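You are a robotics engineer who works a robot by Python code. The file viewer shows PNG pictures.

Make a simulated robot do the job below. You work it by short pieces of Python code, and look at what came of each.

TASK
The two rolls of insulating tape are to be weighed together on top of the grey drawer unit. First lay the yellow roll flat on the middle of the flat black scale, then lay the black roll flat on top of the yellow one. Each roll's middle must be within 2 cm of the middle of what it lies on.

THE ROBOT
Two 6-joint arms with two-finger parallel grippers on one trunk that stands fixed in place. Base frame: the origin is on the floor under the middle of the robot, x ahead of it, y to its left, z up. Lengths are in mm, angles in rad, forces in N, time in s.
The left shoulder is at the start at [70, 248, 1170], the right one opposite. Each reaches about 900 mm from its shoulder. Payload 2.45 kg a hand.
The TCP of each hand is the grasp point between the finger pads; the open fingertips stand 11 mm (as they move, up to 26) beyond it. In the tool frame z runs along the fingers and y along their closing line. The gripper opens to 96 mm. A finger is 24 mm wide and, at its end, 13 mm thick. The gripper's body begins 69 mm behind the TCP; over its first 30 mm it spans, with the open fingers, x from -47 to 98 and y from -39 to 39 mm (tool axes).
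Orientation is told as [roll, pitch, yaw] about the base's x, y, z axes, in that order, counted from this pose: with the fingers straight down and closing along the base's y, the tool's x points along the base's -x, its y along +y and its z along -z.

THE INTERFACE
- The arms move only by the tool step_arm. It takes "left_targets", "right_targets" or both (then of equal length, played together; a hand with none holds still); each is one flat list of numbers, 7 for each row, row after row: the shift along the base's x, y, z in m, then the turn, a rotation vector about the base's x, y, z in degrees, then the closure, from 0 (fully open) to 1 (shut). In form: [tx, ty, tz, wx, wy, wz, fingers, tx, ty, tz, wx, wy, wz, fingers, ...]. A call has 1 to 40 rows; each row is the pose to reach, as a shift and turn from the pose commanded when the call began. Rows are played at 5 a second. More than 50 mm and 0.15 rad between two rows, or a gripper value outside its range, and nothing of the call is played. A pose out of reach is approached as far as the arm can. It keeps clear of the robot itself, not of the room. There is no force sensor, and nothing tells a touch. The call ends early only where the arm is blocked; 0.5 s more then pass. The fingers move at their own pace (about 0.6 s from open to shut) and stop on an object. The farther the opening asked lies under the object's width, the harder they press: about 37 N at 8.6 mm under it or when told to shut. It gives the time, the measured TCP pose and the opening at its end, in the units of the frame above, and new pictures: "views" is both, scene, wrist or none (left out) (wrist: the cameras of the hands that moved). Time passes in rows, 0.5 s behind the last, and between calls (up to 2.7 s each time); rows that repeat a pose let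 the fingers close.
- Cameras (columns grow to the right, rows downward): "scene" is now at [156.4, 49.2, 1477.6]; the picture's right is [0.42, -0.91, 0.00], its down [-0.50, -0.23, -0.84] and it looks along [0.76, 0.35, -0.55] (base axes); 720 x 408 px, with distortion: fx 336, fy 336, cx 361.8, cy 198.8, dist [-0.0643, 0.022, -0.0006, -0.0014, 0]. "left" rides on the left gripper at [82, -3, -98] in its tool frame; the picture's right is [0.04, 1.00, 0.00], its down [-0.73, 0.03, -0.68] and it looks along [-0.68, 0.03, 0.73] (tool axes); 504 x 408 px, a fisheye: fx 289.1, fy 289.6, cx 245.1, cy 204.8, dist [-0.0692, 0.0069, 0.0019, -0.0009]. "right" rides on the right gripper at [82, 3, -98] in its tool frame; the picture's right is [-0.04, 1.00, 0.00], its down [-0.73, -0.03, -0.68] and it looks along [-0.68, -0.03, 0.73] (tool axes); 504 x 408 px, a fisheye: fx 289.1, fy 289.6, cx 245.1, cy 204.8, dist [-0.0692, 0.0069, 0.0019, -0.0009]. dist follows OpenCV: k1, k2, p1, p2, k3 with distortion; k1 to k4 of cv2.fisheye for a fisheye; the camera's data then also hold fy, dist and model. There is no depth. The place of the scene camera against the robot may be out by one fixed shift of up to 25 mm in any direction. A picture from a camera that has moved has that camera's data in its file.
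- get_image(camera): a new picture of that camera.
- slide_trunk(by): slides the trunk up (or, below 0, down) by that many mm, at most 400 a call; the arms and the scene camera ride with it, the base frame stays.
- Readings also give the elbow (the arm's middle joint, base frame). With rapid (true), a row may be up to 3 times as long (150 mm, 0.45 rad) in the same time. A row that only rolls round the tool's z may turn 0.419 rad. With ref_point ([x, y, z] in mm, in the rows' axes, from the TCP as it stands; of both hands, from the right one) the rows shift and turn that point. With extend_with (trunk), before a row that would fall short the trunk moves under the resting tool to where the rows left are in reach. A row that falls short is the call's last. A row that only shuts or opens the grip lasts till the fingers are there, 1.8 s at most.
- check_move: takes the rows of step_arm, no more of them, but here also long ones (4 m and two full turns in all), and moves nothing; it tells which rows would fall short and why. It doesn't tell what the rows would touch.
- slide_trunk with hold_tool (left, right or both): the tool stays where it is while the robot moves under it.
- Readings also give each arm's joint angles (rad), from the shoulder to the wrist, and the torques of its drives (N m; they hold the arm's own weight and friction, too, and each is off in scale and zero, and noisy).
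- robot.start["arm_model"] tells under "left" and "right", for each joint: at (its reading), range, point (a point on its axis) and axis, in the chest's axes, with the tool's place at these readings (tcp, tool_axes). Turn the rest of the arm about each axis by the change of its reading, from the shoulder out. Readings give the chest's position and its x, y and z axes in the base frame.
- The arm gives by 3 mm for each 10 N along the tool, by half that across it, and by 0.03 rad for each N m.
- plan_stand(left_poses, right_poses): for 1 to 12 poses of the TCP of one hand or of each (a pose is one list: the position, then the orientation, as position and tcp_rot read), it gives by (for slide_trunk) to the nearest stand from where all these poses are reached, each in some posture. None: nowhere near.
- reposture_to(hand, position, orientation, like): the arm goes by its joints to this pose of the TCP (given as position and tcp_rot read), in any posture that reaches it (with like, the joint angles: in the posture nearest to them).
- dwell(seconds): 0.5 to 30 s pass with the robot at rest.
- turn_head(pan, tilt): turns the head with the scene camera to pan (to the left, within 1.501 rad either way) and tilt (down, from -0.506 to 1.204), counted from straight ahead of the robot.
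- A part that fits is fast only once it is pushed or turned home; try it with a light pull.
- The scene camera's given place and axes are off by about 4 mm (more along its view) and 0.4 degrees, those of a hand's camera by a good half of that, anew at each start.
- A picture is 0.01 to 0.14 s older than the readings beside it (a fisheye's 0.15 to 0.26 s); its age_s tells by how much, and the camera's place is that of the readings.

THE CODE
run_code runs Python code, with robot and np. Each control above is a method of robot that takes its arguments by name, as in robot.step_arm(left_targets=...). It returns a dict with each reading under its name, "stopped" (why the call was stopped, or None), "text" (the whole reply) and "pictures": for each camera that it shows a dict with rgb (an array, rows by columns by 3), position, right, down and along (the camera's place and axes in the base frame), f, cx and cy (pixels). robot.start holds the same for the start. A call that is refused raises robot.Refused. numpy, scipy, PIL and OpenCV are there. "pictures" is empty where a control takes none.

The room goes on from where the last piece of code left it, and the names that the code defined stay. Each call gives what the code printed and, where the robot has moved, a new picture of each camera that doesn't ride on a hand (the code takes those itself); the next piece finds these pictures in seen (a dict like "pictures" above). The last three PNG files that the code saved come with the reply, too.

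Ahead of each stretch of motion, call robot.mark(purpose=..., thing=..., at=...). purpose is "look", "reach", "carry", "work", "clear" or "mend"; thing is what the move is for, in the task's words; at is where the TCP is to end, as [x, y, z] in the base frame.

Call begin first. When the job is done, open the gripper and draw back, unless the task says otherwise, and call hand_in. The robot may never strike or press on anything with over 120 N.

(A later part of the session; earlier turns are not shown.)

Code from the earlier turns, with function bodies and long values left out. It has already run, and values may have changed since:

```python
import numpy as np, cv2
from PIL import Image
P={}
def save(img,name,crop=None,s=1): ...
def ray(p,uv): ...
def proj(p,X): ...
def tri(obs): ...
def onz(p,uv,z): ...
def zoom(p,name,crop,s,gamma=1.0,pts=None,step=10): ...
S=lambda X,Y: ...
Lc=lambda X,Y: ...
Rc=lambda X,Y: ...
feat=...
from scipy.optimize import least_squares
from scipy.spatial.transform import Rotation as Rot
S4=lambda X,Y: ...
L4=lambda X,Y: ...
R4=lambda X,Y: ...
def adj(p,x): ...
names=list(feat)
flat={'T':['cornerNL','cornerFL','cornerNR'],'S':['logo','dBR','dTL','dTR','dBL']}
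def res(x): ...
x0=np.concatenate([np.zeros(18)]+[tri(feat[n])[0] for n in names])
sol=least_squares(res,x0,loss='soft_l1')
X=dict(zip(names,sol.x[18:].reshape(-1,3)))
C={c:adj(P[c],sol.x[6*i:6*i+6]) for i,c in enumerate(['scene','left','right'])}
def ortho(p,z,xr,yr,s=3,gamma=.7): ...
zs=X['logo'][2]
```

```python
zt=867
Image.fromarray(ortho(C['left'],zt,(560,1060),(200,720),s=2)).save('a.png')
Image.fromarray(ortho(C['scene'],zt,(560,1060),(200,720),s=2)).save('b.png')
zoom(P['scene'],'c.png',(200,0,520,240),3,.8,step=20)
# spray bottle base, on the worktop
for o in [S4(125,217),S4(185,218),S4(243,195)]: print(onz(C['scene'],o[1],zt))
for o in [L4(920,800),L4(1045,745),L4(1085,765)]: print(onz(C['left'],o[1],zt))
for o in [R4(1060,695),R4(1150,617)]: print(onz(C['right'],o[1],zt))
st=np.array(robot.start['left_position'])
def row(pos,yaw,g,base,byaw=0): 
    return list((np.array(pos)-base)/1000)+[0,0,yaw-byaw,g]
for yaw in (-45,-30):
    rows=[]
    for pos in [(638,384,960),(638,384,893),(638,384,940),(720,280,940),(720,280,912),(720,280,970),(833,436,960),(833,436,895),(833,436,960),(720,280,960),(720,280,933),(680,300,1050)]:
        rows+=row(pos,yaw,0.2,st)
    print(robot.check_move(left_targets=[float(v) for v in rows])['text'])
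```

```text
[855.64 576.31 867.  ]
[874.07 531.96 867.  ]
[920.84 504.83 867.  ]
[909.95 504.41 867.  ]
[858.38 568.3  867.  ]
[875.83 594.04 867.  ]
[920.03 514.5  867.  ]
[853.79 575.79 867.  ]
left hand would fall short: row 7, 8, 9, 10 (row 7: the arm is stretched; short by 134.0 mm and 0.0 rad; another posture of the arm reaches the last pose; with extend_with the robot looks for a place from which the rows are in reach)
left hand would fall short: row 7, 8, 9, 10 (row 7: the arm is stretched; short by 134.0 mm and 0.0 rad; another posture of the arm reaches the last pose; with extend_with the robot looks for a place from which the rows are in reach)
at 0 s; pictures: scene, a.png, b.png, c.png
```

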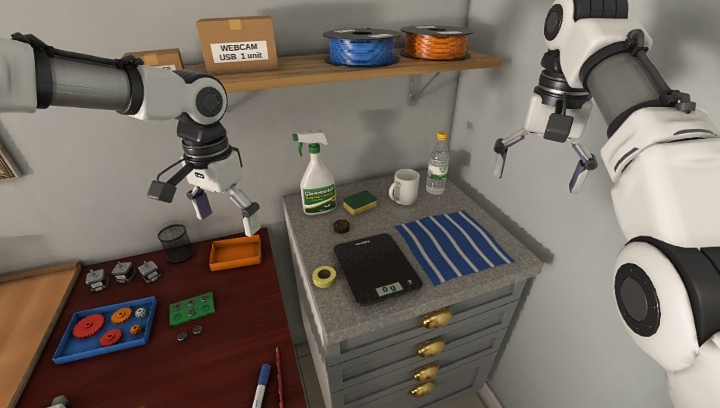

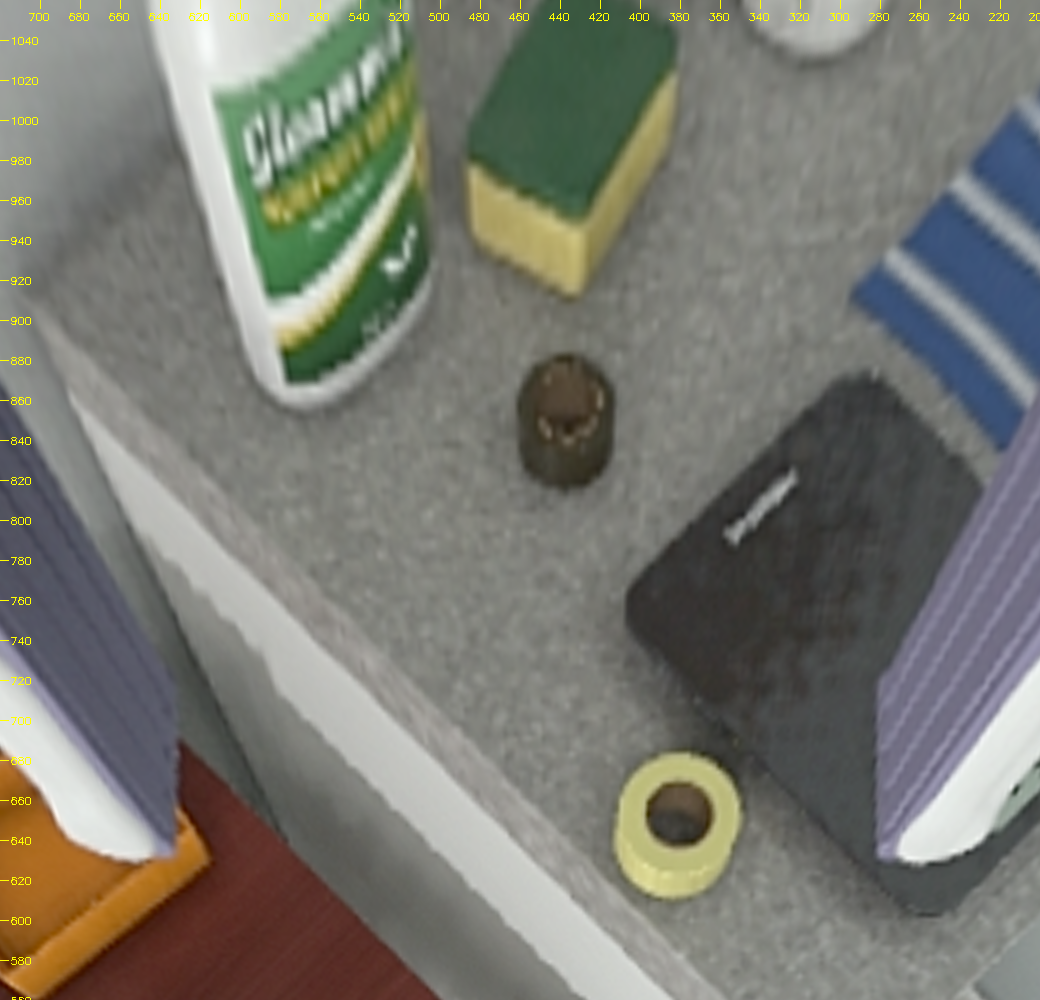

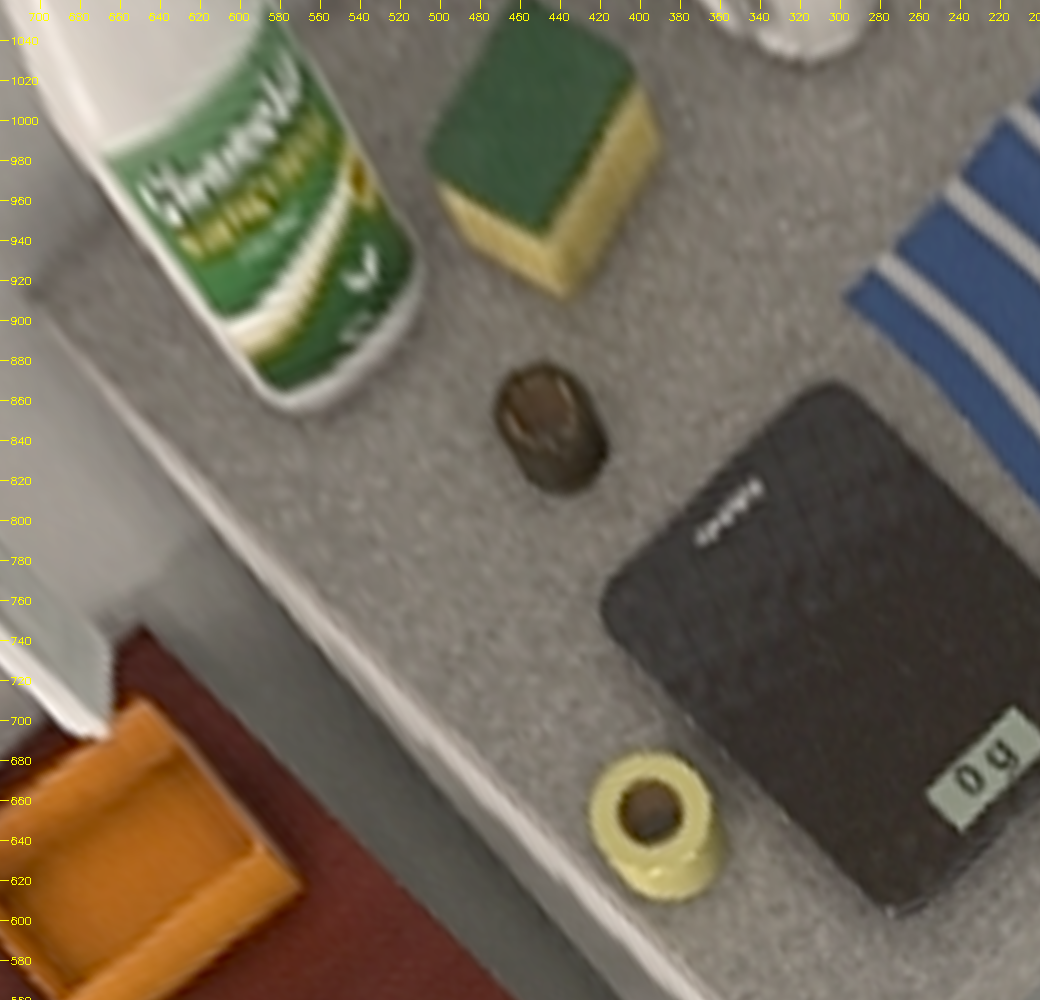

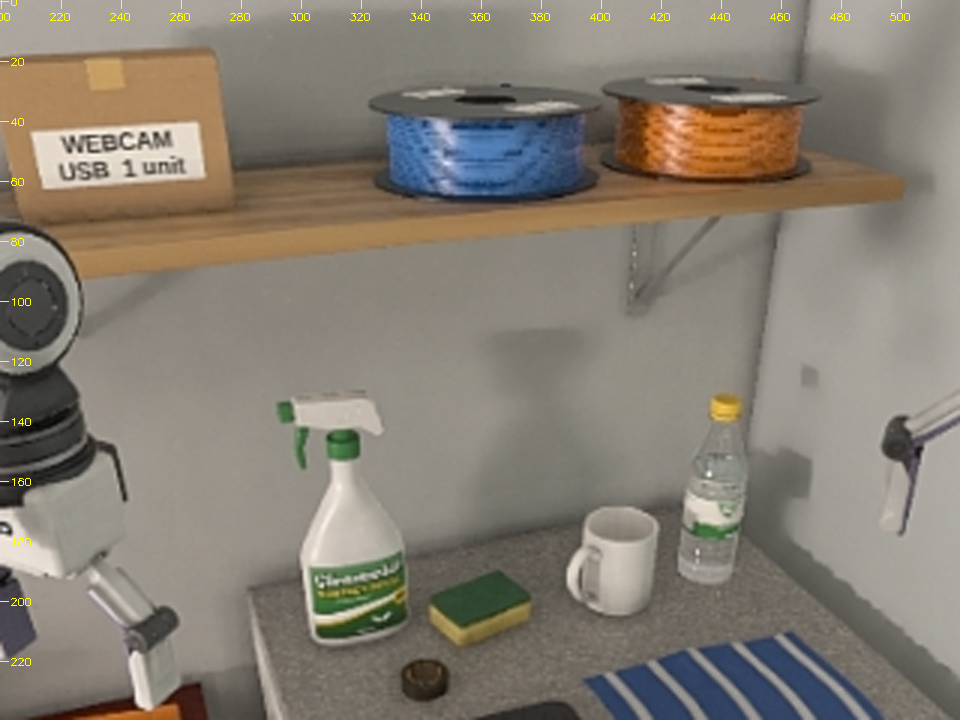

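```python
def ori(yaw,tilt):  # tilt: fingers point forward
    return Rot.from_euler('z',yaw,degrees=True)*Rot.from_euler('y',-tilt,degrees=True)
def rowR(pos,R,g,base,Rb):
    return [float(v) for v in list((np.array(pos)-base)/1000)+list(np.degrees((R*Rb.inv()).as_rotvec()))+[g]]
Rb=Rot.identity()
for tilt in (28,31,34,37,40,43,46):
    rows=[]
    for pos,R in [((638,384,960),ori(-35,0)),((638,384,893),ori(-35,0)),((638,384,940),ori(-35,0)),((720,280,940),ori(-35,0)),((720,280,912),ori(-35,0)),((710,280,970),ori(-35,0)),
                  ((800,428,960),ori(14,tilt)),((831,436,896),ori(14,tilt)),((831,436,920),ori(14,tilt)),((800,400,970),ori(14,tilt)),((720,280,970),ori(14,tilt)),((720,280,935),ori(14,tilt)),((640,280,1050),ori(14,tilt))]:
        rows+=rowR(pos,R,0.2,st,Rb)
    print(tilt,robot.check_move(left_targets=rows)['text'])
    e=ori(14,tilt).as_euler('xyz')
    print('   ',robot.plan_stand(left_poses=[[831,436,896]+[float(v) for v in e]])['text'])
```

```text
28 every row is in reach
    by: None
31 every row is in reach
    by: None
34 every row is in reach
    by: None
37 every row is in reach
    by: None
40 every row is in reach
    by: -100.0
43 every row is in reach
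    by: -100.0
46 every row is in reach
    by: -100.0
at 0 s; pictures: scene
```

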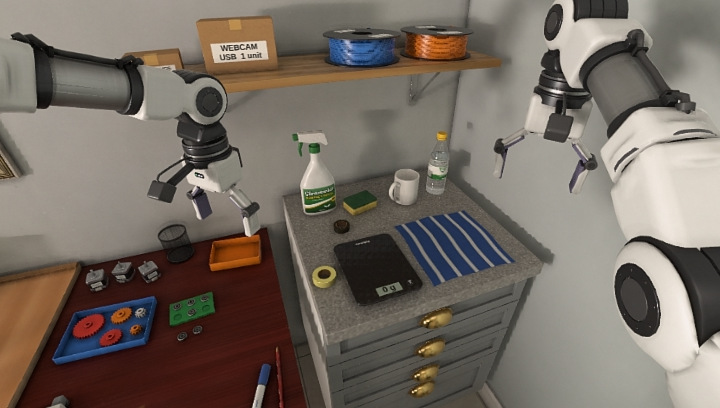

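```python
T0=np.diag([-1.,1,-1])
def tool2base(pos,R,pts): return np.array(pos)+(R.as_matrix()@T0@np.array(pts,float).T).T
pts=[[0,0,0],[82,-3,-98],[98,21,-84],[98,-21,-84],[114,21,-101],[114,-21,-101],[12,48,11],[-12,48,11],[12,-48,11],[-12,-48,11],[0,0,-207],[0,0,-69]]
uv=proj(C['scene'],tool2base(st,Rot.identity(),pts))
zoom(P['scene'],'a.png',(130,70,280,245),6,.7,pts=uv)
rp=np.array(robot.start['right_position'])
uv=proj(C['scene'],tool2base(rp,Rot.identity(),pts))
zoom(P['scene'],'b.png',(480,30,620,205),6,.7,pts=uv)
uv=proj(C['left'],tool2base(st,Rot.identity(),pts[6:10]+[[0,0,0]]))
zoom(P['left'],'c.png',(60,120,430,290),3,.7,pts=uv,step=20)
```

```text
at 0 s; pictures: a.png, b.png, c.png
```

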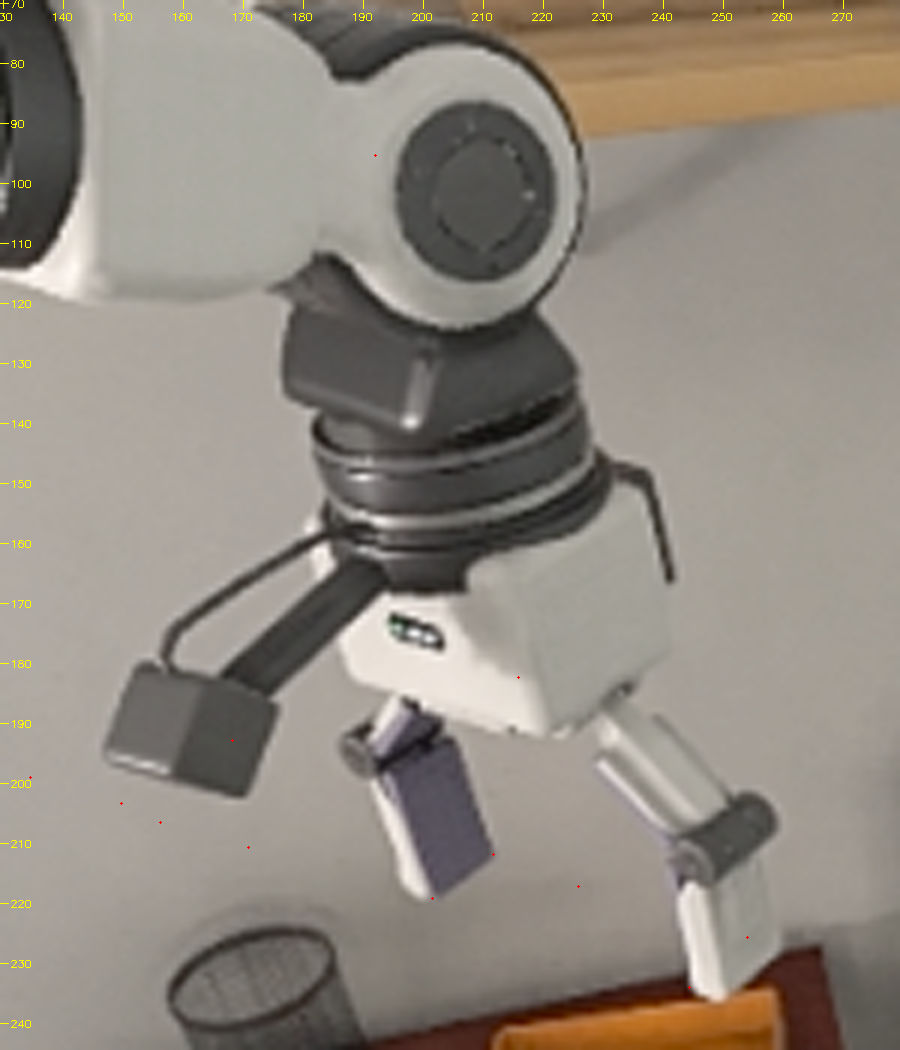

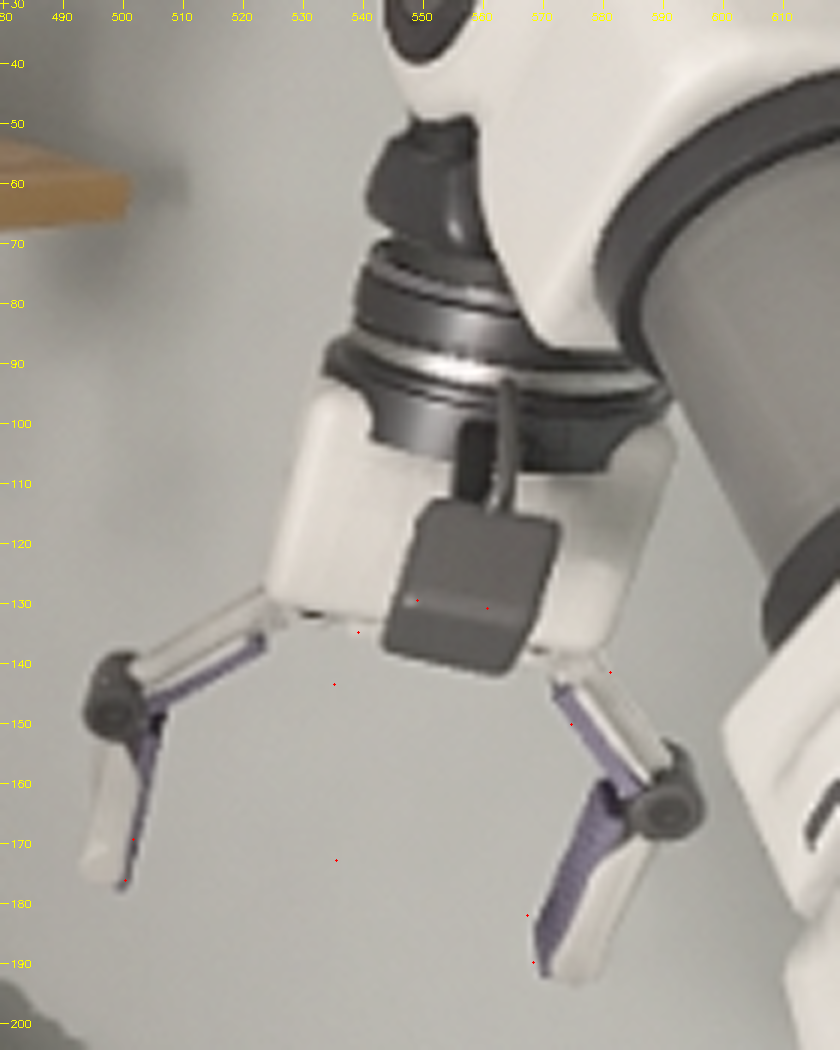

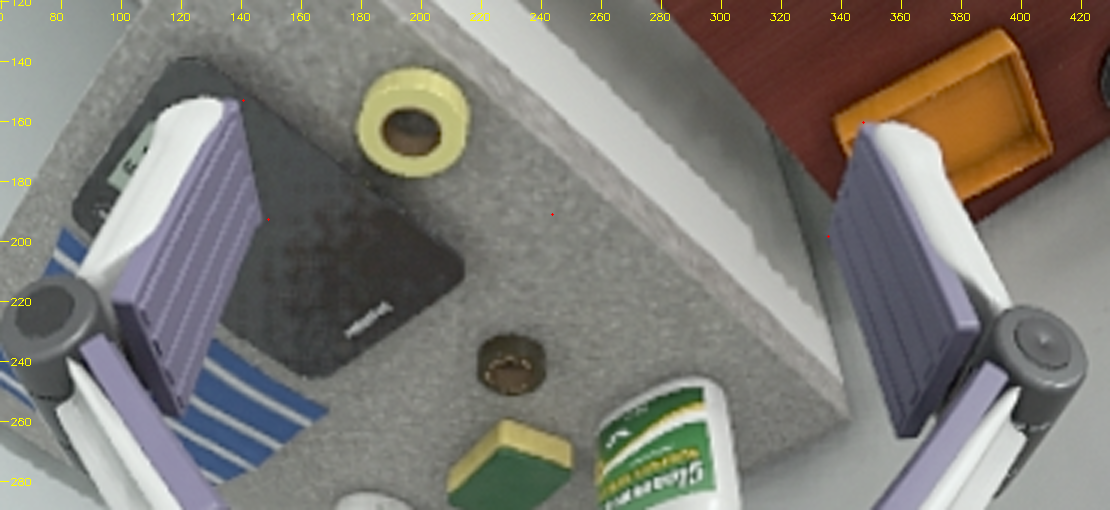

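```python
from scipy.interpolate import CubicSpline, PchipInterpolator
from scipy.spatial.transform import Slerp
cmd={'pos':st.copy(),'R':Rot.identity(),'g':0.0}
def path(wps,n,ease=True):
    # wps: list of (pos,R,g); smooth path from the commanded pose, by arc length, eased
    W=[(cmd['pos'],cmd['R'],cmd['g'])]+wps
    Pp=np.array([w[0] for w in W],float)
    d=[max(np.linalg.norm(Pp[i+1]-Pp[i]),330*(W[i+1][1]*W[i][1].inv()).magnitude(),1e-3) for i in range(len(W)-1)]
    s=np.concatenate([[0],np.cumsum(d)]);s/=s[-1]
    fp=PchipInterpolator(s,Pp);fg=PchipInterpolator(s,[w[2] for w in W])
    fr=PchipInterpolator(s,np.array([(w[1]*cmd['R'].inv()).as_rotvec() for w in W]))
    t=np.arange(1,n+1)/n
    if ease: t=0.35*t+0.65*(0.5-0.5*np.cos(np.pi*t))
    t=np.clip(t,0,1)
    rows=np.concatenate([(fp(t)-cmd['pos'])/1000,np.degrees(fr(t)),np.clip(fg(t),0,1)[:,None]],1)
    return rows
def show(r):
    for k in ('time_s','stopped','left_position','left_tcp_rot','left_grip_width','left_joint angles','left_joint torques','left_elbow','chest position'): print(k,r.get(k))
def play(rows,views='wrist'):
    rows=np.array(rows,float)
    dd=np.diff(np.vstack([np.zeros(7),rows]),axis=0)
    print('max step',np.linalg.norm(dd[:,:3],axis=1).max()*1000,np.radians(np.linalg.norm(dd[:,3:6],axis=1).max()))
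    r=robot.step_arm(left_targets=[float(v) for v in rows.ravel()],views=views)
    cmd['pos']=cmd['pos']+rows[-1,:3]*1000;cmd['R']=Rot.from_rotvec(np.radians(rows[-1,3:6]))*cmd['R'];cmd['g']=float(rows[-1,6])
    show(r);print('cmd',cmd['pos'],cmd['R'].as_euler('xyz'))
    return r
Ry=ori(-30,0)
robot.mark(purpose='reach',thing='yellow roll of insulating tape',at=[638.5,384,893])
r=play(path([((600,399,1020),ori(-25,0),0.15),((638.5,384,945),Ry,0.18)],10))
p1=r['pictures']['left'];print({k:v for k,v in p1.items() if k!='rgb'})
save(p1['rgb'],'a.png',s=2)
Image.fromarray(ortho(p1,886.5,(560,900),(130,480))).save('b.png')
```

```text
max step 39.077690254553104 0.0822422217792117
time_s 3.2
stopped None
left_position [636.0, 384.3, 948.2]
left_tcp_rot [-0.004, -0.004, -0.523]
left_grip_width 79.8
left_joint angles [2.171, 0.288, 0.0, 1.351, -0.218, -0.808, -0.609]
left_joint torques [23.46, -4.27, -0.99, -5.24, -0.11, 0.27, 0.14]
left_elbow [386.7, 354.3, 1349.1]
chest position [6.2, 1.9, 1170.4]
cmd [638.5 384.  945. ] [ 0.    0.   -0.52]
{'position': array([ 564.1,  422.7, 1042.7]), 'right': array([ 0.46,  0.89, -0.  ]), 'down': array([ 0.65, -0.34,  0.68]), 'along': array([ 0.6 , -0.32, -0.73]), 'f': 289.1, 'cx': 245.1, 'cy': 204.8, 'fy': 289.6, 'dist': array([-0.07,  0.01,  0.  , -0.  ]), 'model': 'fisheye', 'age_s': 0.203}
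at 3 s; pictures: scene, a.png, b.png
```

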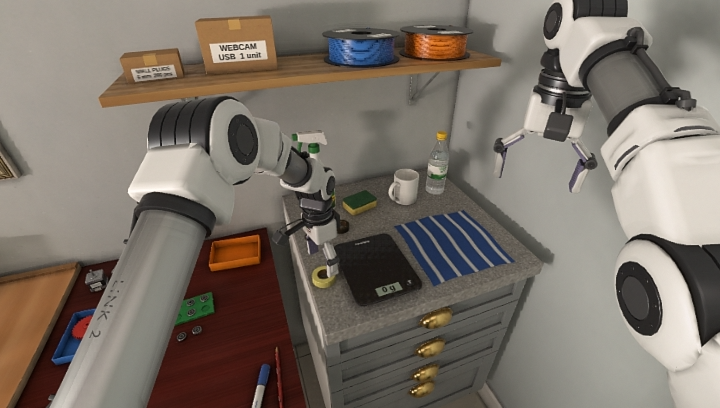

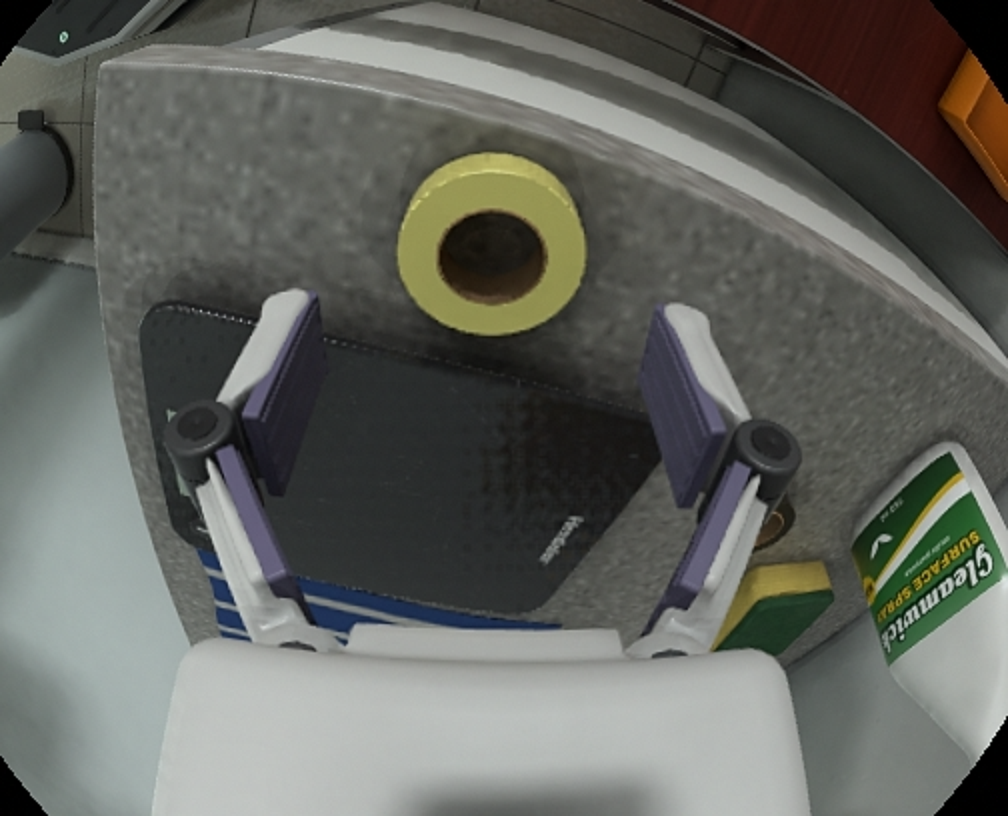

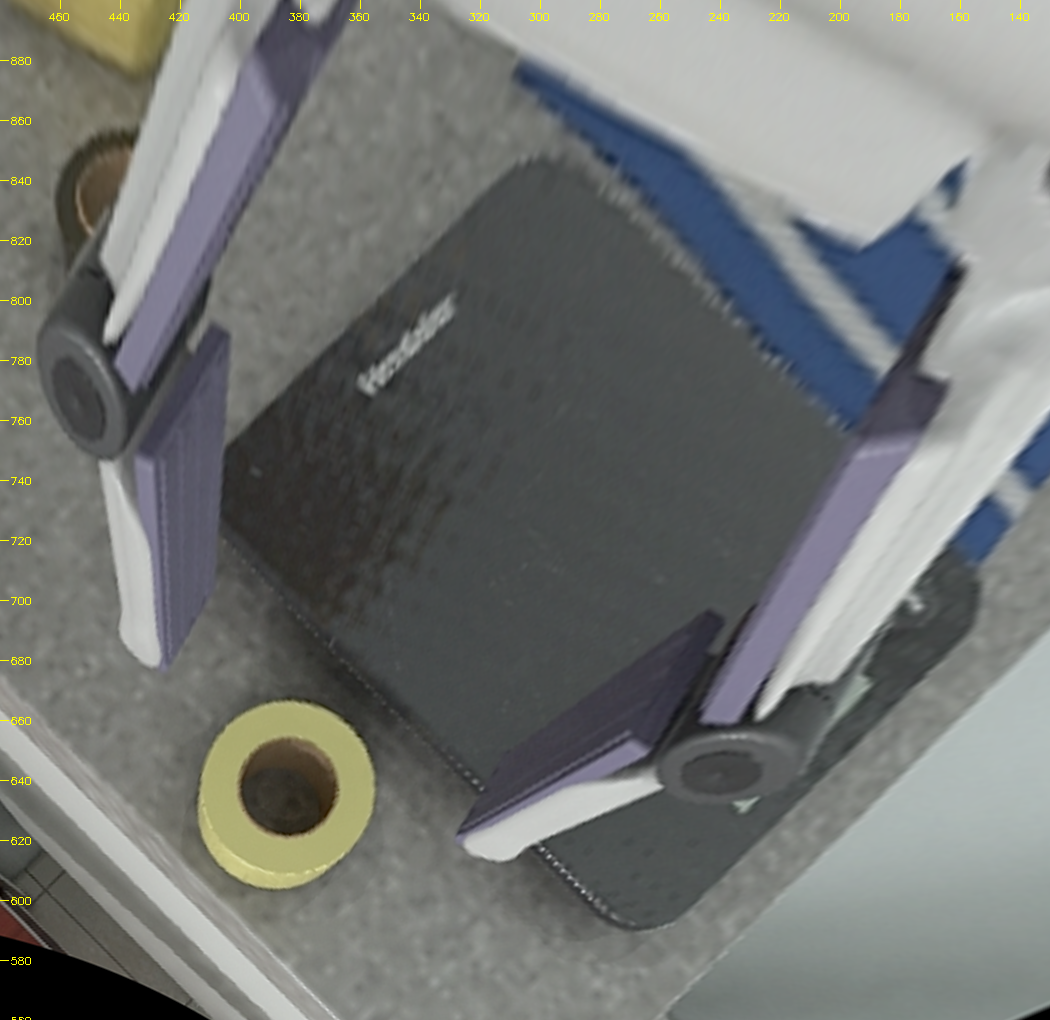

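```python
r=robot.get_image(camera='left');print(r['text'])
p1=r['pictures']['left'];print({k:v for k,v in p1.items() if k!='rgb'})
def circ(c,rad,n=48):
    a=np.arange(n)*2*np.pi/n
    return np.array(c)+np.stack([rad*np.cos(a),rad*np.sin(a),0*a],1)
pts=np.vstack([circ((638.2,384,886.5),29.2),circ((638.2,384,867.5),29.2),circ((638.2,384,886.5),16),circ((638.2,384,867.5),16)])
zoom(p1,'a.png',(185,65,305,180),8,.7,pts=proj(p1,pts))
zoom(p1,'b.png',(120,130,370,260),4,.7)
```

```text
taken
{'position': array([ 564.1,  422.7, 1042.7]), 'right': array([ 0.46,  0.89, -0.  ]), 'down': array([ 0.65, -0.34,  0.68]), 'along': array([ 0.6 , -0.32, -0.73]), 'f': 289.1, 'cx': 245.1, 'cy': 204.8, 'fy': 289.6, 'dist': array([-0.07,  0.01,  0.  , -0.  ]), 'model': 'fisheye', 'age_s': 0.203}
at 3 s; pictures: a.png, b.png
```

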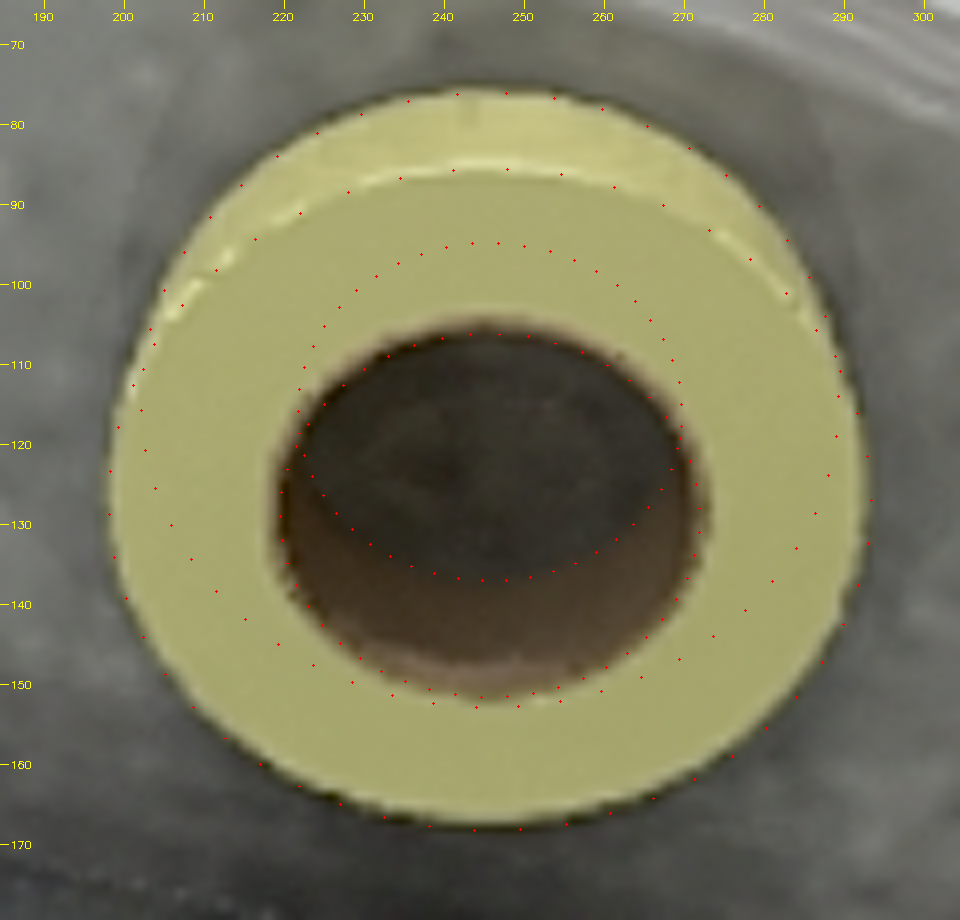

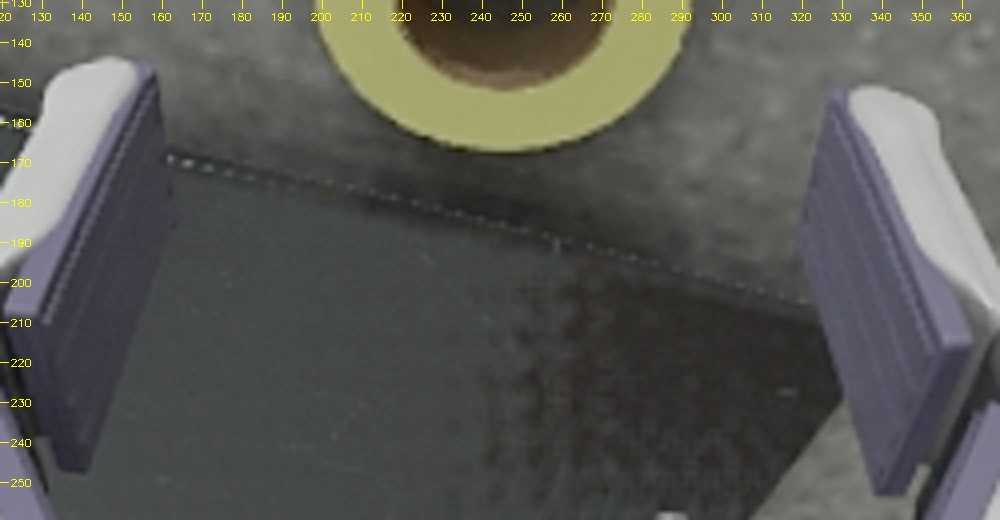

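```python
def tipz(p,pos,rot,uvs):
    R=Rot.from_euler('xyz',rot).as_matrix()@T0
    o=R.T@(p['position']-np.array(pos))
    for uv,xx in uvs:
        d=R.T@ray(p,uv);print(o+d*(xx-o[0])/d[0])
tipz(P['left'],st,[0,.002,-.001],[((139,153),12),((147,192.5),-12),((348.5,160.5),12),((338,198.5),-12)])
tipz(p1,[636.0,384.3,948.2],[-0.004,-0.004,-0.523],[((157.5,146),12),((163.5,184),-12),((327.5,152.5),12),((319,189),-12)])
```

```text
[ 12.   -49.94  13.57]
[-12.   -49.91  13.06]
[12.   49.07 12.96]
[-12.    49.56  12.82]
[ 12.   -41.39  18.77]
[-12.   -41.76  19.83]
[12.   39.14 17.86]
[-12.    40.05  19.57]
at 3 s; pictures: none, as the robot has not moved
```

```python
robot.mark(purpose='reach',thing='yellow roll of insulating tape',at=[638,384,893])
rows=path([((639.3,384,892),Ry,0.18)],5)
last=rows[-1].copy();last[6]=1-50/96
r=play(np.vstack([rows,last]))
p2=r['pictures']['left'];save(p2['rgb'],'a.png',s=2)
q=robot.get_image(camera='right')['pictures']['right'];zoom(q,'b.png',(330,0,504,170),5,.7)
```

```text
max step 14.357270750525924 0.0
time_s 5.4
stopped None
left_position [639.1, 383.2, 893.1]
left_tcp_rot [-0.006, 0.0, -0.523]
left_grip_width 57.5
left_joint angles [2.061, 0.281, 0.0, 1.314, -0.192, -0.738, -0.628]
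left_joint torques [23.5, -3.11, -0.89, -5.18, -0.14, 0.51, 0.07]
left_elbow [401.3, 351.2, 1313.8]
chest position [6.1, 1.9, 1170.4]
cmd [639.3 384.  892. ] [ 0.    0.   -0.52]
at 5 s; pictures: scene, a.png, b.png
```

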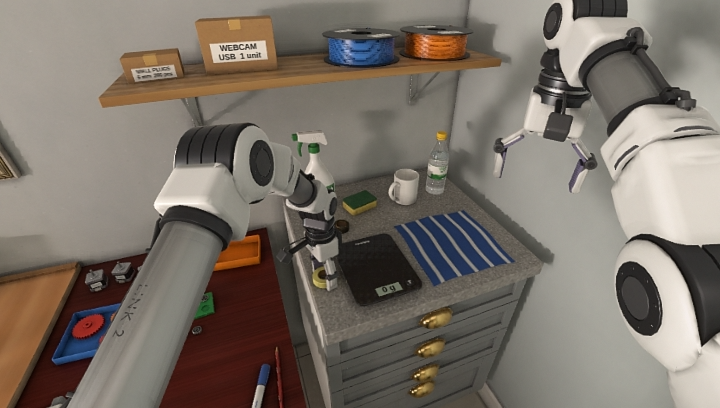

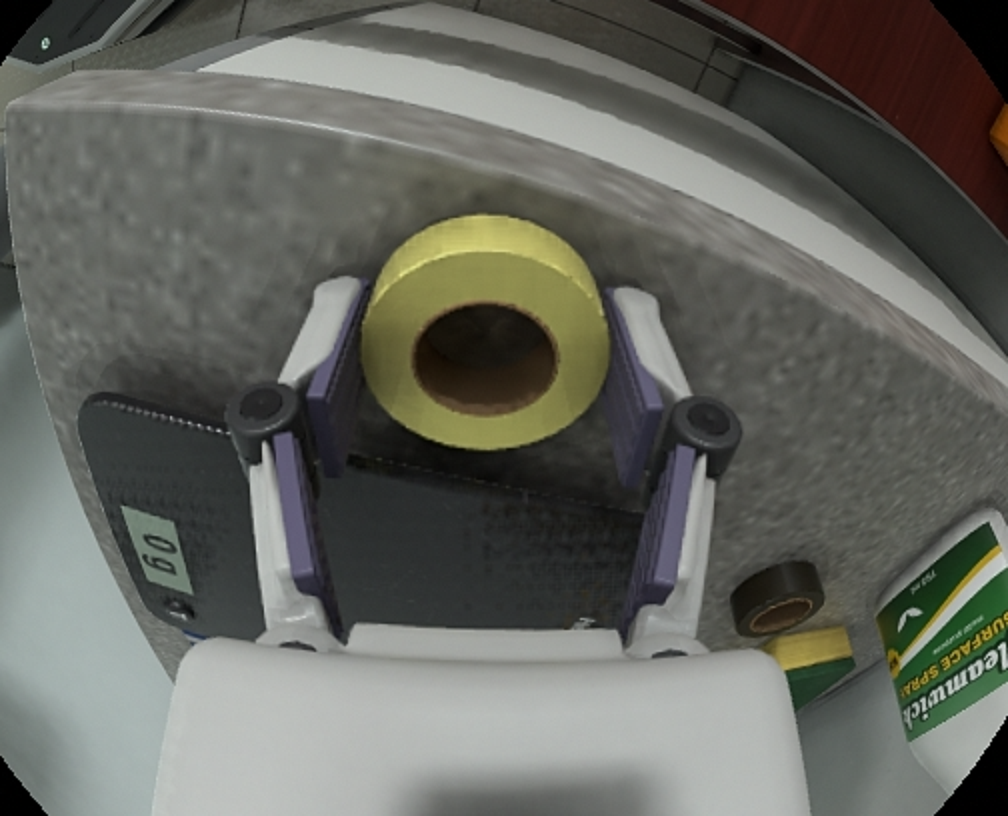

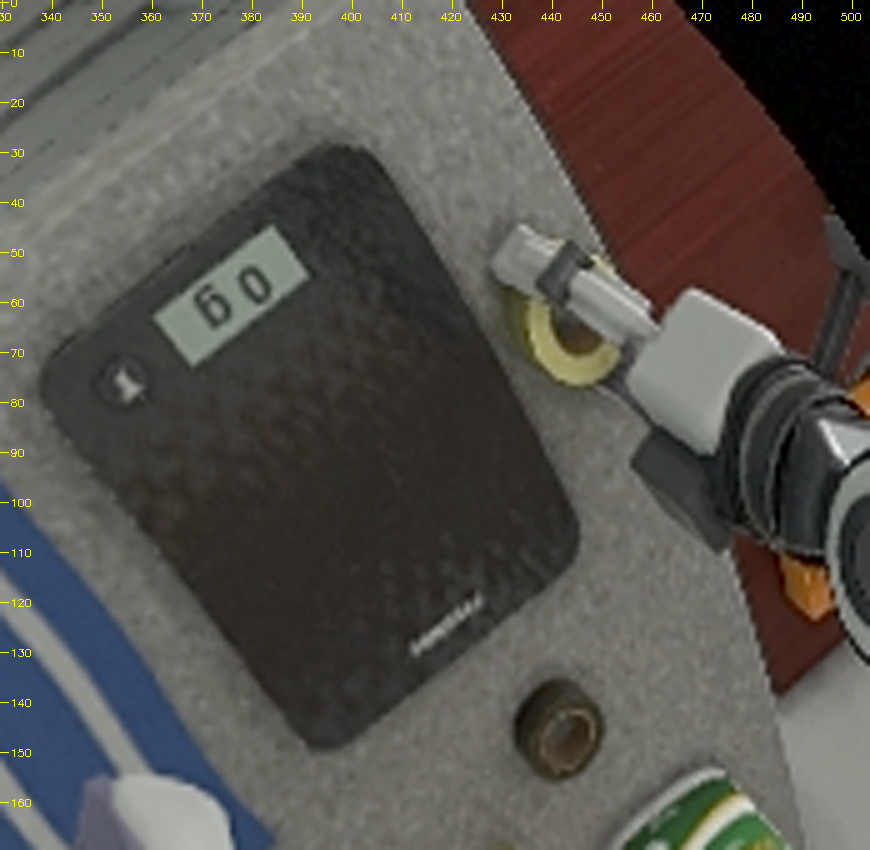

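```python
pts=np.array([X[k] for k in('dBR','dTL','dTR','dBL')])
zoom(p2,'a.png',(30,185,130,330),7,.7,pts=proj(p2,pts))
pts=np.vstack([circ((833.3,436.6,886.8),22.5),circ((833.3,436.6,867.8),22.5),circ((833.3,436.6,886.8),16)])
zoom(p2,'b.png',(355,270,425,330),12,.6,pts=proj(p2,pts))
Image.fromarray(ortho(p2,886.3,(560,900),(130,480))).save('c.png')
```

```text
at 5 s; pictures: a.png, b.png, c.png
```

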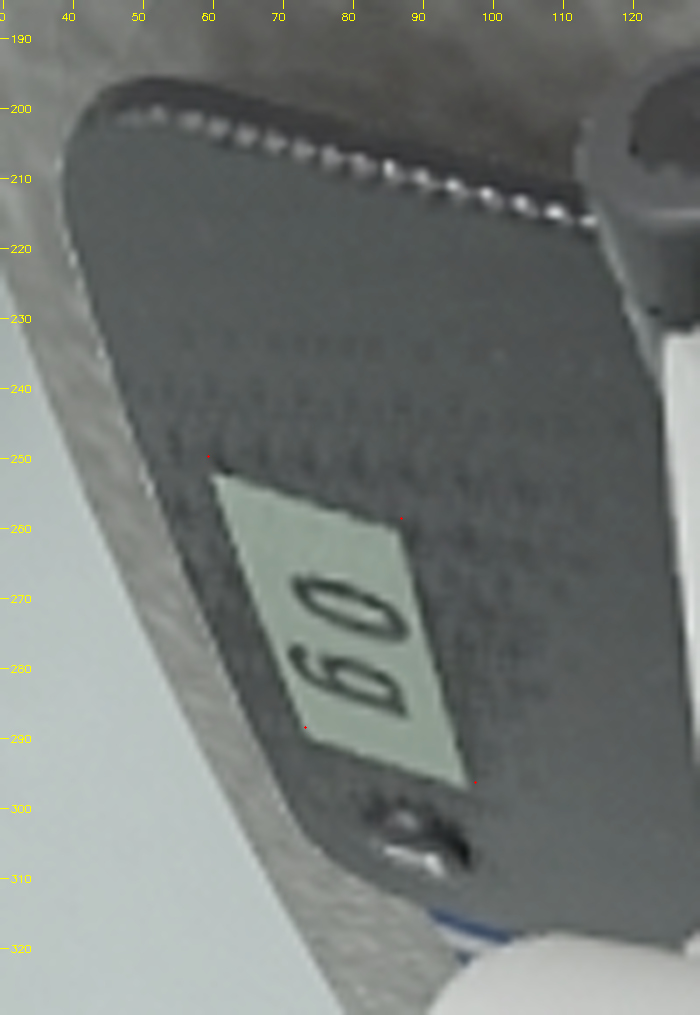

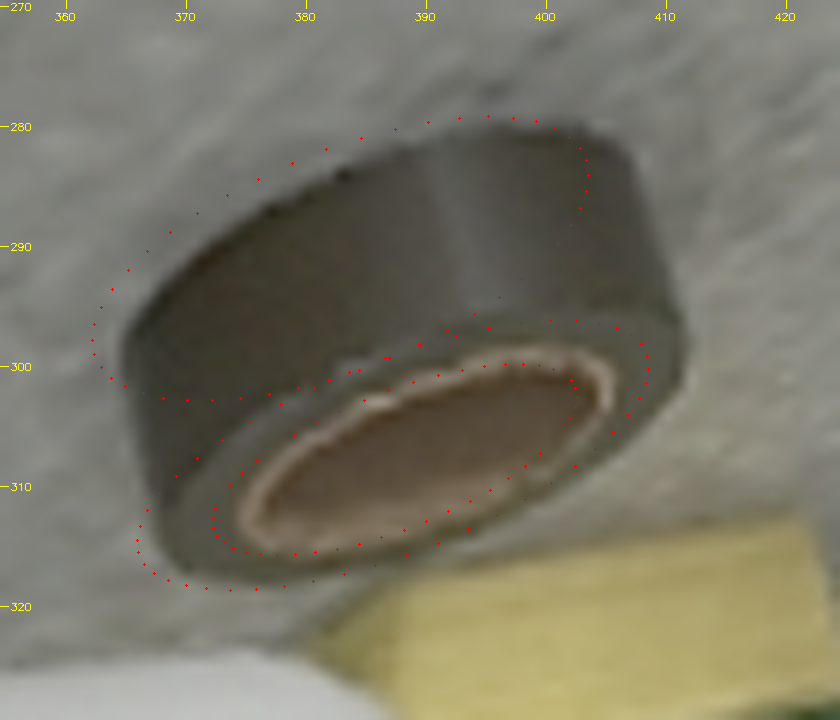

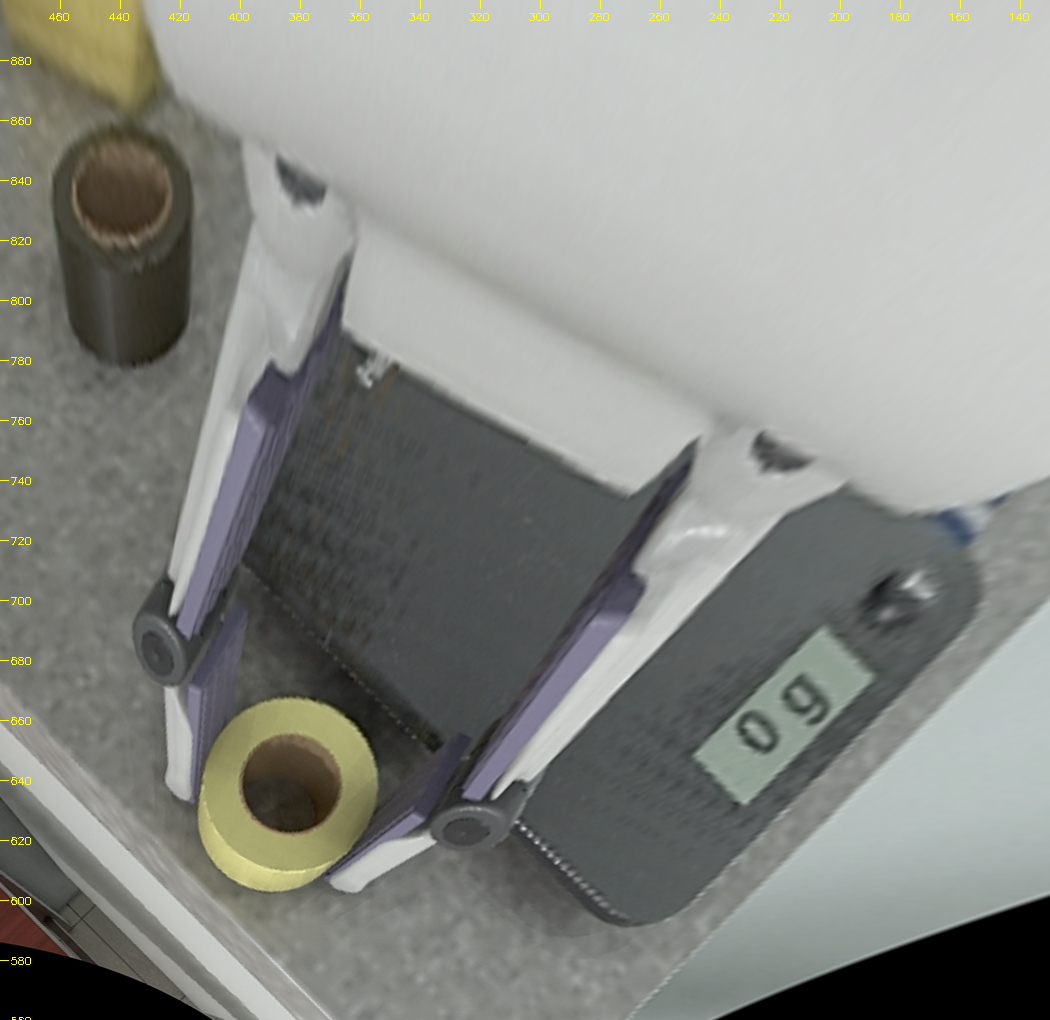

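```python
g=cmd['g']
robot.mark(purpose='carry',thing='yellow roll of insulating tape',at=[720.5,280,912.5])
rows=path([((639.5,384,925),Ry,g),((652,368,946),Ry,g),((708,296,946),Ry,g),((720.8,280.5,932),Ry,g),((720.8,280.5,912),Ry,g)],13)
print((rows[:,:3]*1000+cmd['pos']).round(1))
r=play(rows)
p3=r['pictures']['left'];save(p3['rgb'],'a.png',s=2)
q=robot.get_image(camera='right')['pictures']['right'];zoom(q,'b.png',(330,0,504,170),5,.7)
Image.fromarray(ortho(p3,886.5,(560,900),(130,480))).save('c.png')
```

```text
[[639.3 384.  900.1]
 [639.4 384.  911.3]
 [639.5 384.  924.3]
 [644.8 377.3 939.8]
 [655.  364.1 946. ]
 [666.8 348.8 946. ]
 [680.3 331.4 946. ]
 [693.7 314.1 946. ]
 [705.4 299.2 946. ]
 [716.2 286.1 941.2]
 [720.8 280.5 930.5]
 [720.8 280.5 920.2]
 [720.8 280.5 912. ]]
max step 22.04828676392062 0.0
time_s 8.6
stopped None
left_position [720.7, 278.3, 913.2]
left_tcp_rot [-0.001, 0.0, -0.522]
left_grip_width 57.5
left_joint angles [1.902, 0.051, 0.0, 0.894, -0.019, -1.005, -0.559]
left_joint torques [27.27, 0.0, -0.8, -6.28, -0.2, 0.23, 0.12]
left_elbow [435.9, 267.3, 1263.6]
chest position [5.6, 0.4, 1170.1]
cmd [720.8 280.5 912. ] [ 0.    0.   -0.52]
at 9 s; pictures: scene, a.png, b.png, c.png
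```

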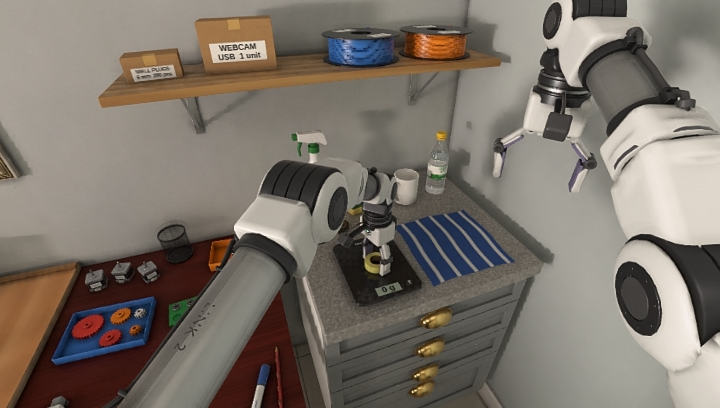

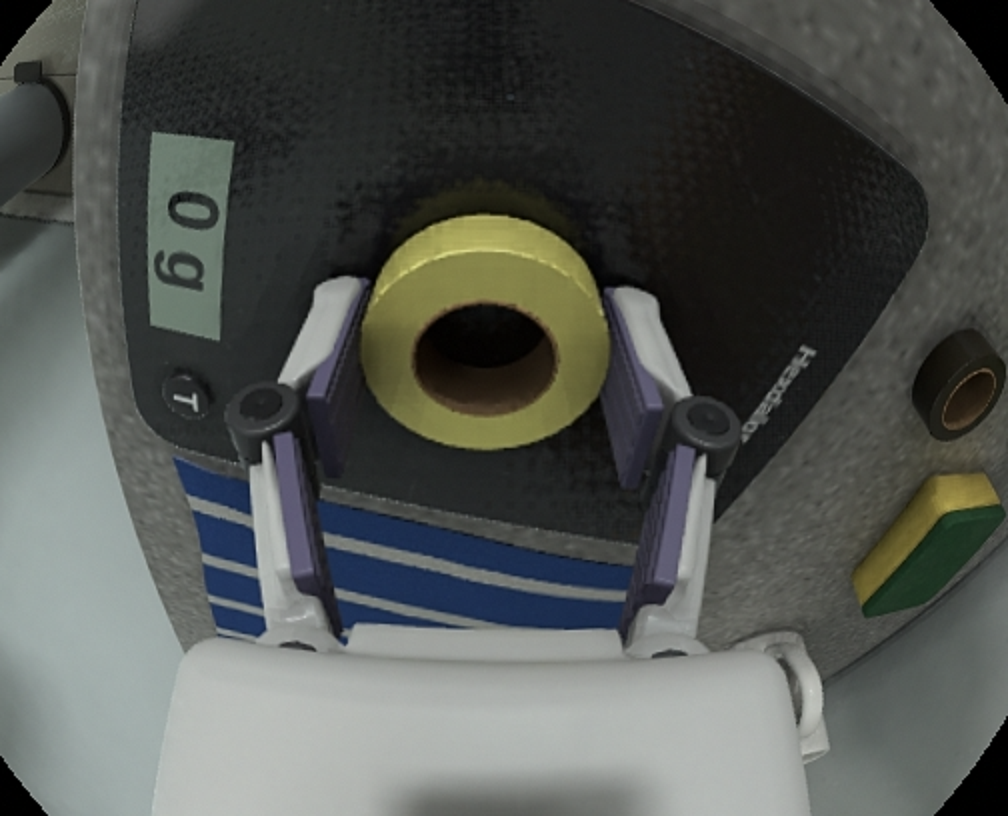

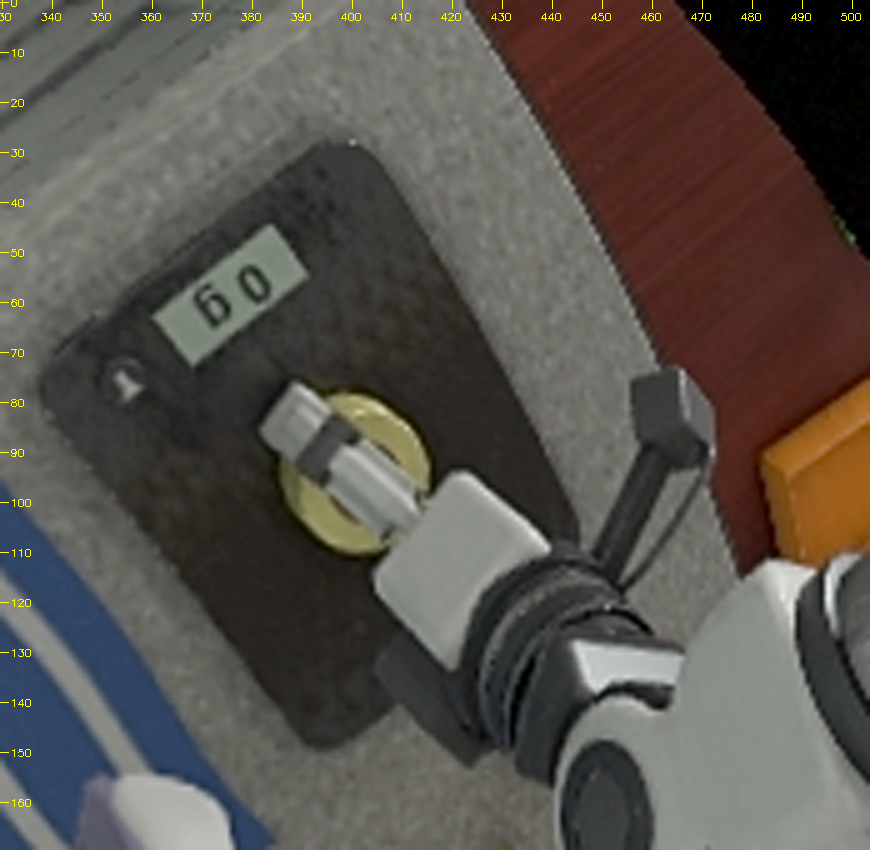

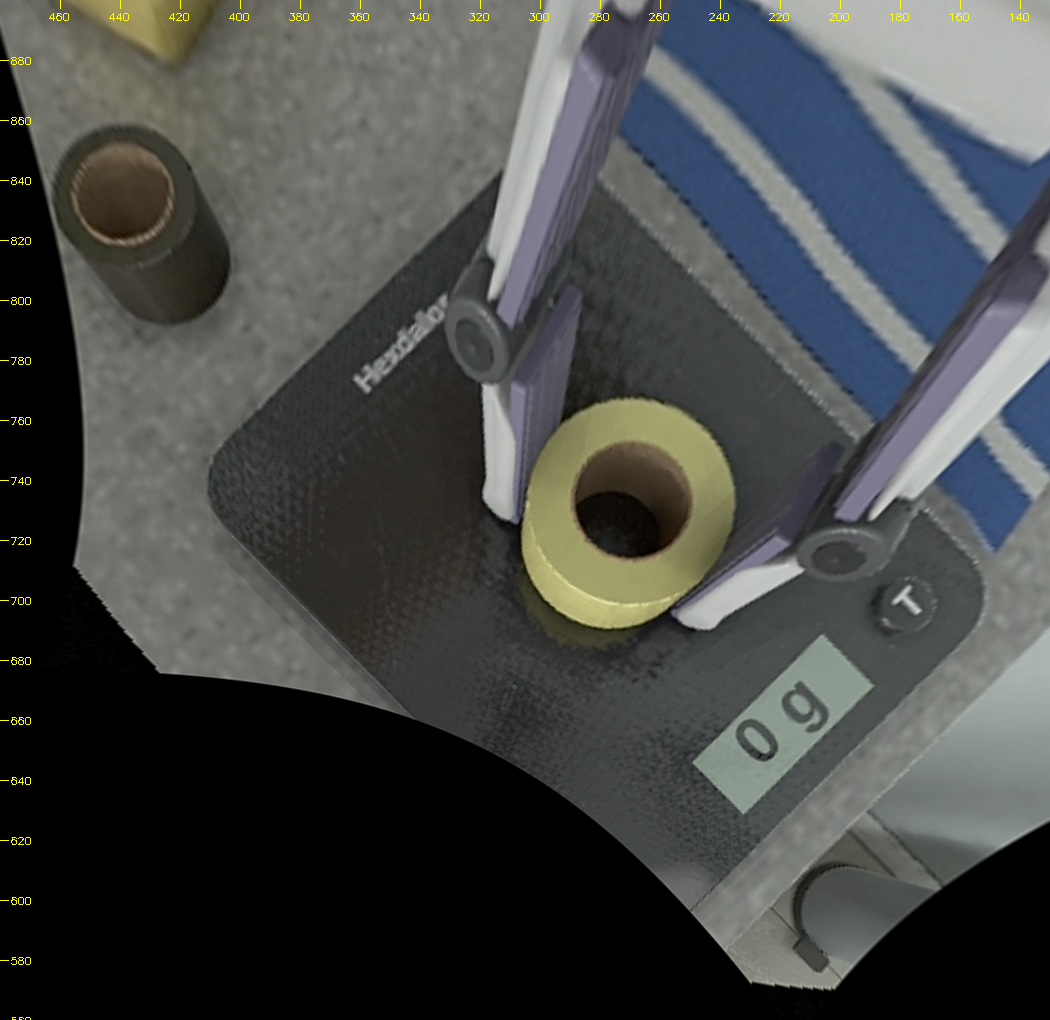

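```python
robot.mark(purpose='clear',thing='yellow roll of insulating tape',at=[720.5,279,912])
r=play([[0,0.0005,-0.0014,0,0,0,g],[0,0.0005,-0.0014,0,0,0,1-72/96]])
p4=r['pictures']['left'];save(p4['rgb'],'a.png',s=2)
Rk=ori(14,35)
rows=path([((720,281,945),Ry,cmd['g']),((745,330,975),ori(-14,14),0.28),((790,412,968),ori(10,32),0.3),((812,432.5,940),Rk,0.3)],14)
print((rows[:,:3]*1000+cmd['pos']).round(1))
print(robot.check_move(left_targets=[float(v) for v in rows.ravel()])['text'])
```

```text
max step 1.4866068747318506 0.0
time_s 9.2
stopped None
left_position [720.0, 279.0, 911.2]
left_tcp_rot [-0.001, 0.002, -0.522]
left_grip_width 72.4
left_joint angles [1.901, 0.051, 0.0, 0.892, -0.019, -1.005, -0.56]
left_joint torques [27.13, 0.06, -0.87, -5.92, -0.16, 0.2, 0.1]
left_elbow [433.5, 266.0, 1262.3]
chest position [5.5, 0.4, 1170.1]
cmd [720.8 281.  910.6] [ 0.    0.   -0.52]
[[720.2 281.  925.3]
 [720.  281.  942.8]
 [721.1 283.2 953.2]
 [725.9 292.7 963.1]
 [734.  308.6 971. ]
 [743.2 326.5 974.9]
 [751.3 342.6 974.9]
 [759.2 359.3 974.2]
 [767.4 376.  973. ]
 [776.2 391.7 971.2]
 [785.3 405.7 969.1]
 [794.7 417.3 964.4]
 [804.7 426.3 950.6]
 [812.  432.5 940. ]]
every row is in reach
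at 9 s; pictures: scene, a.png
```

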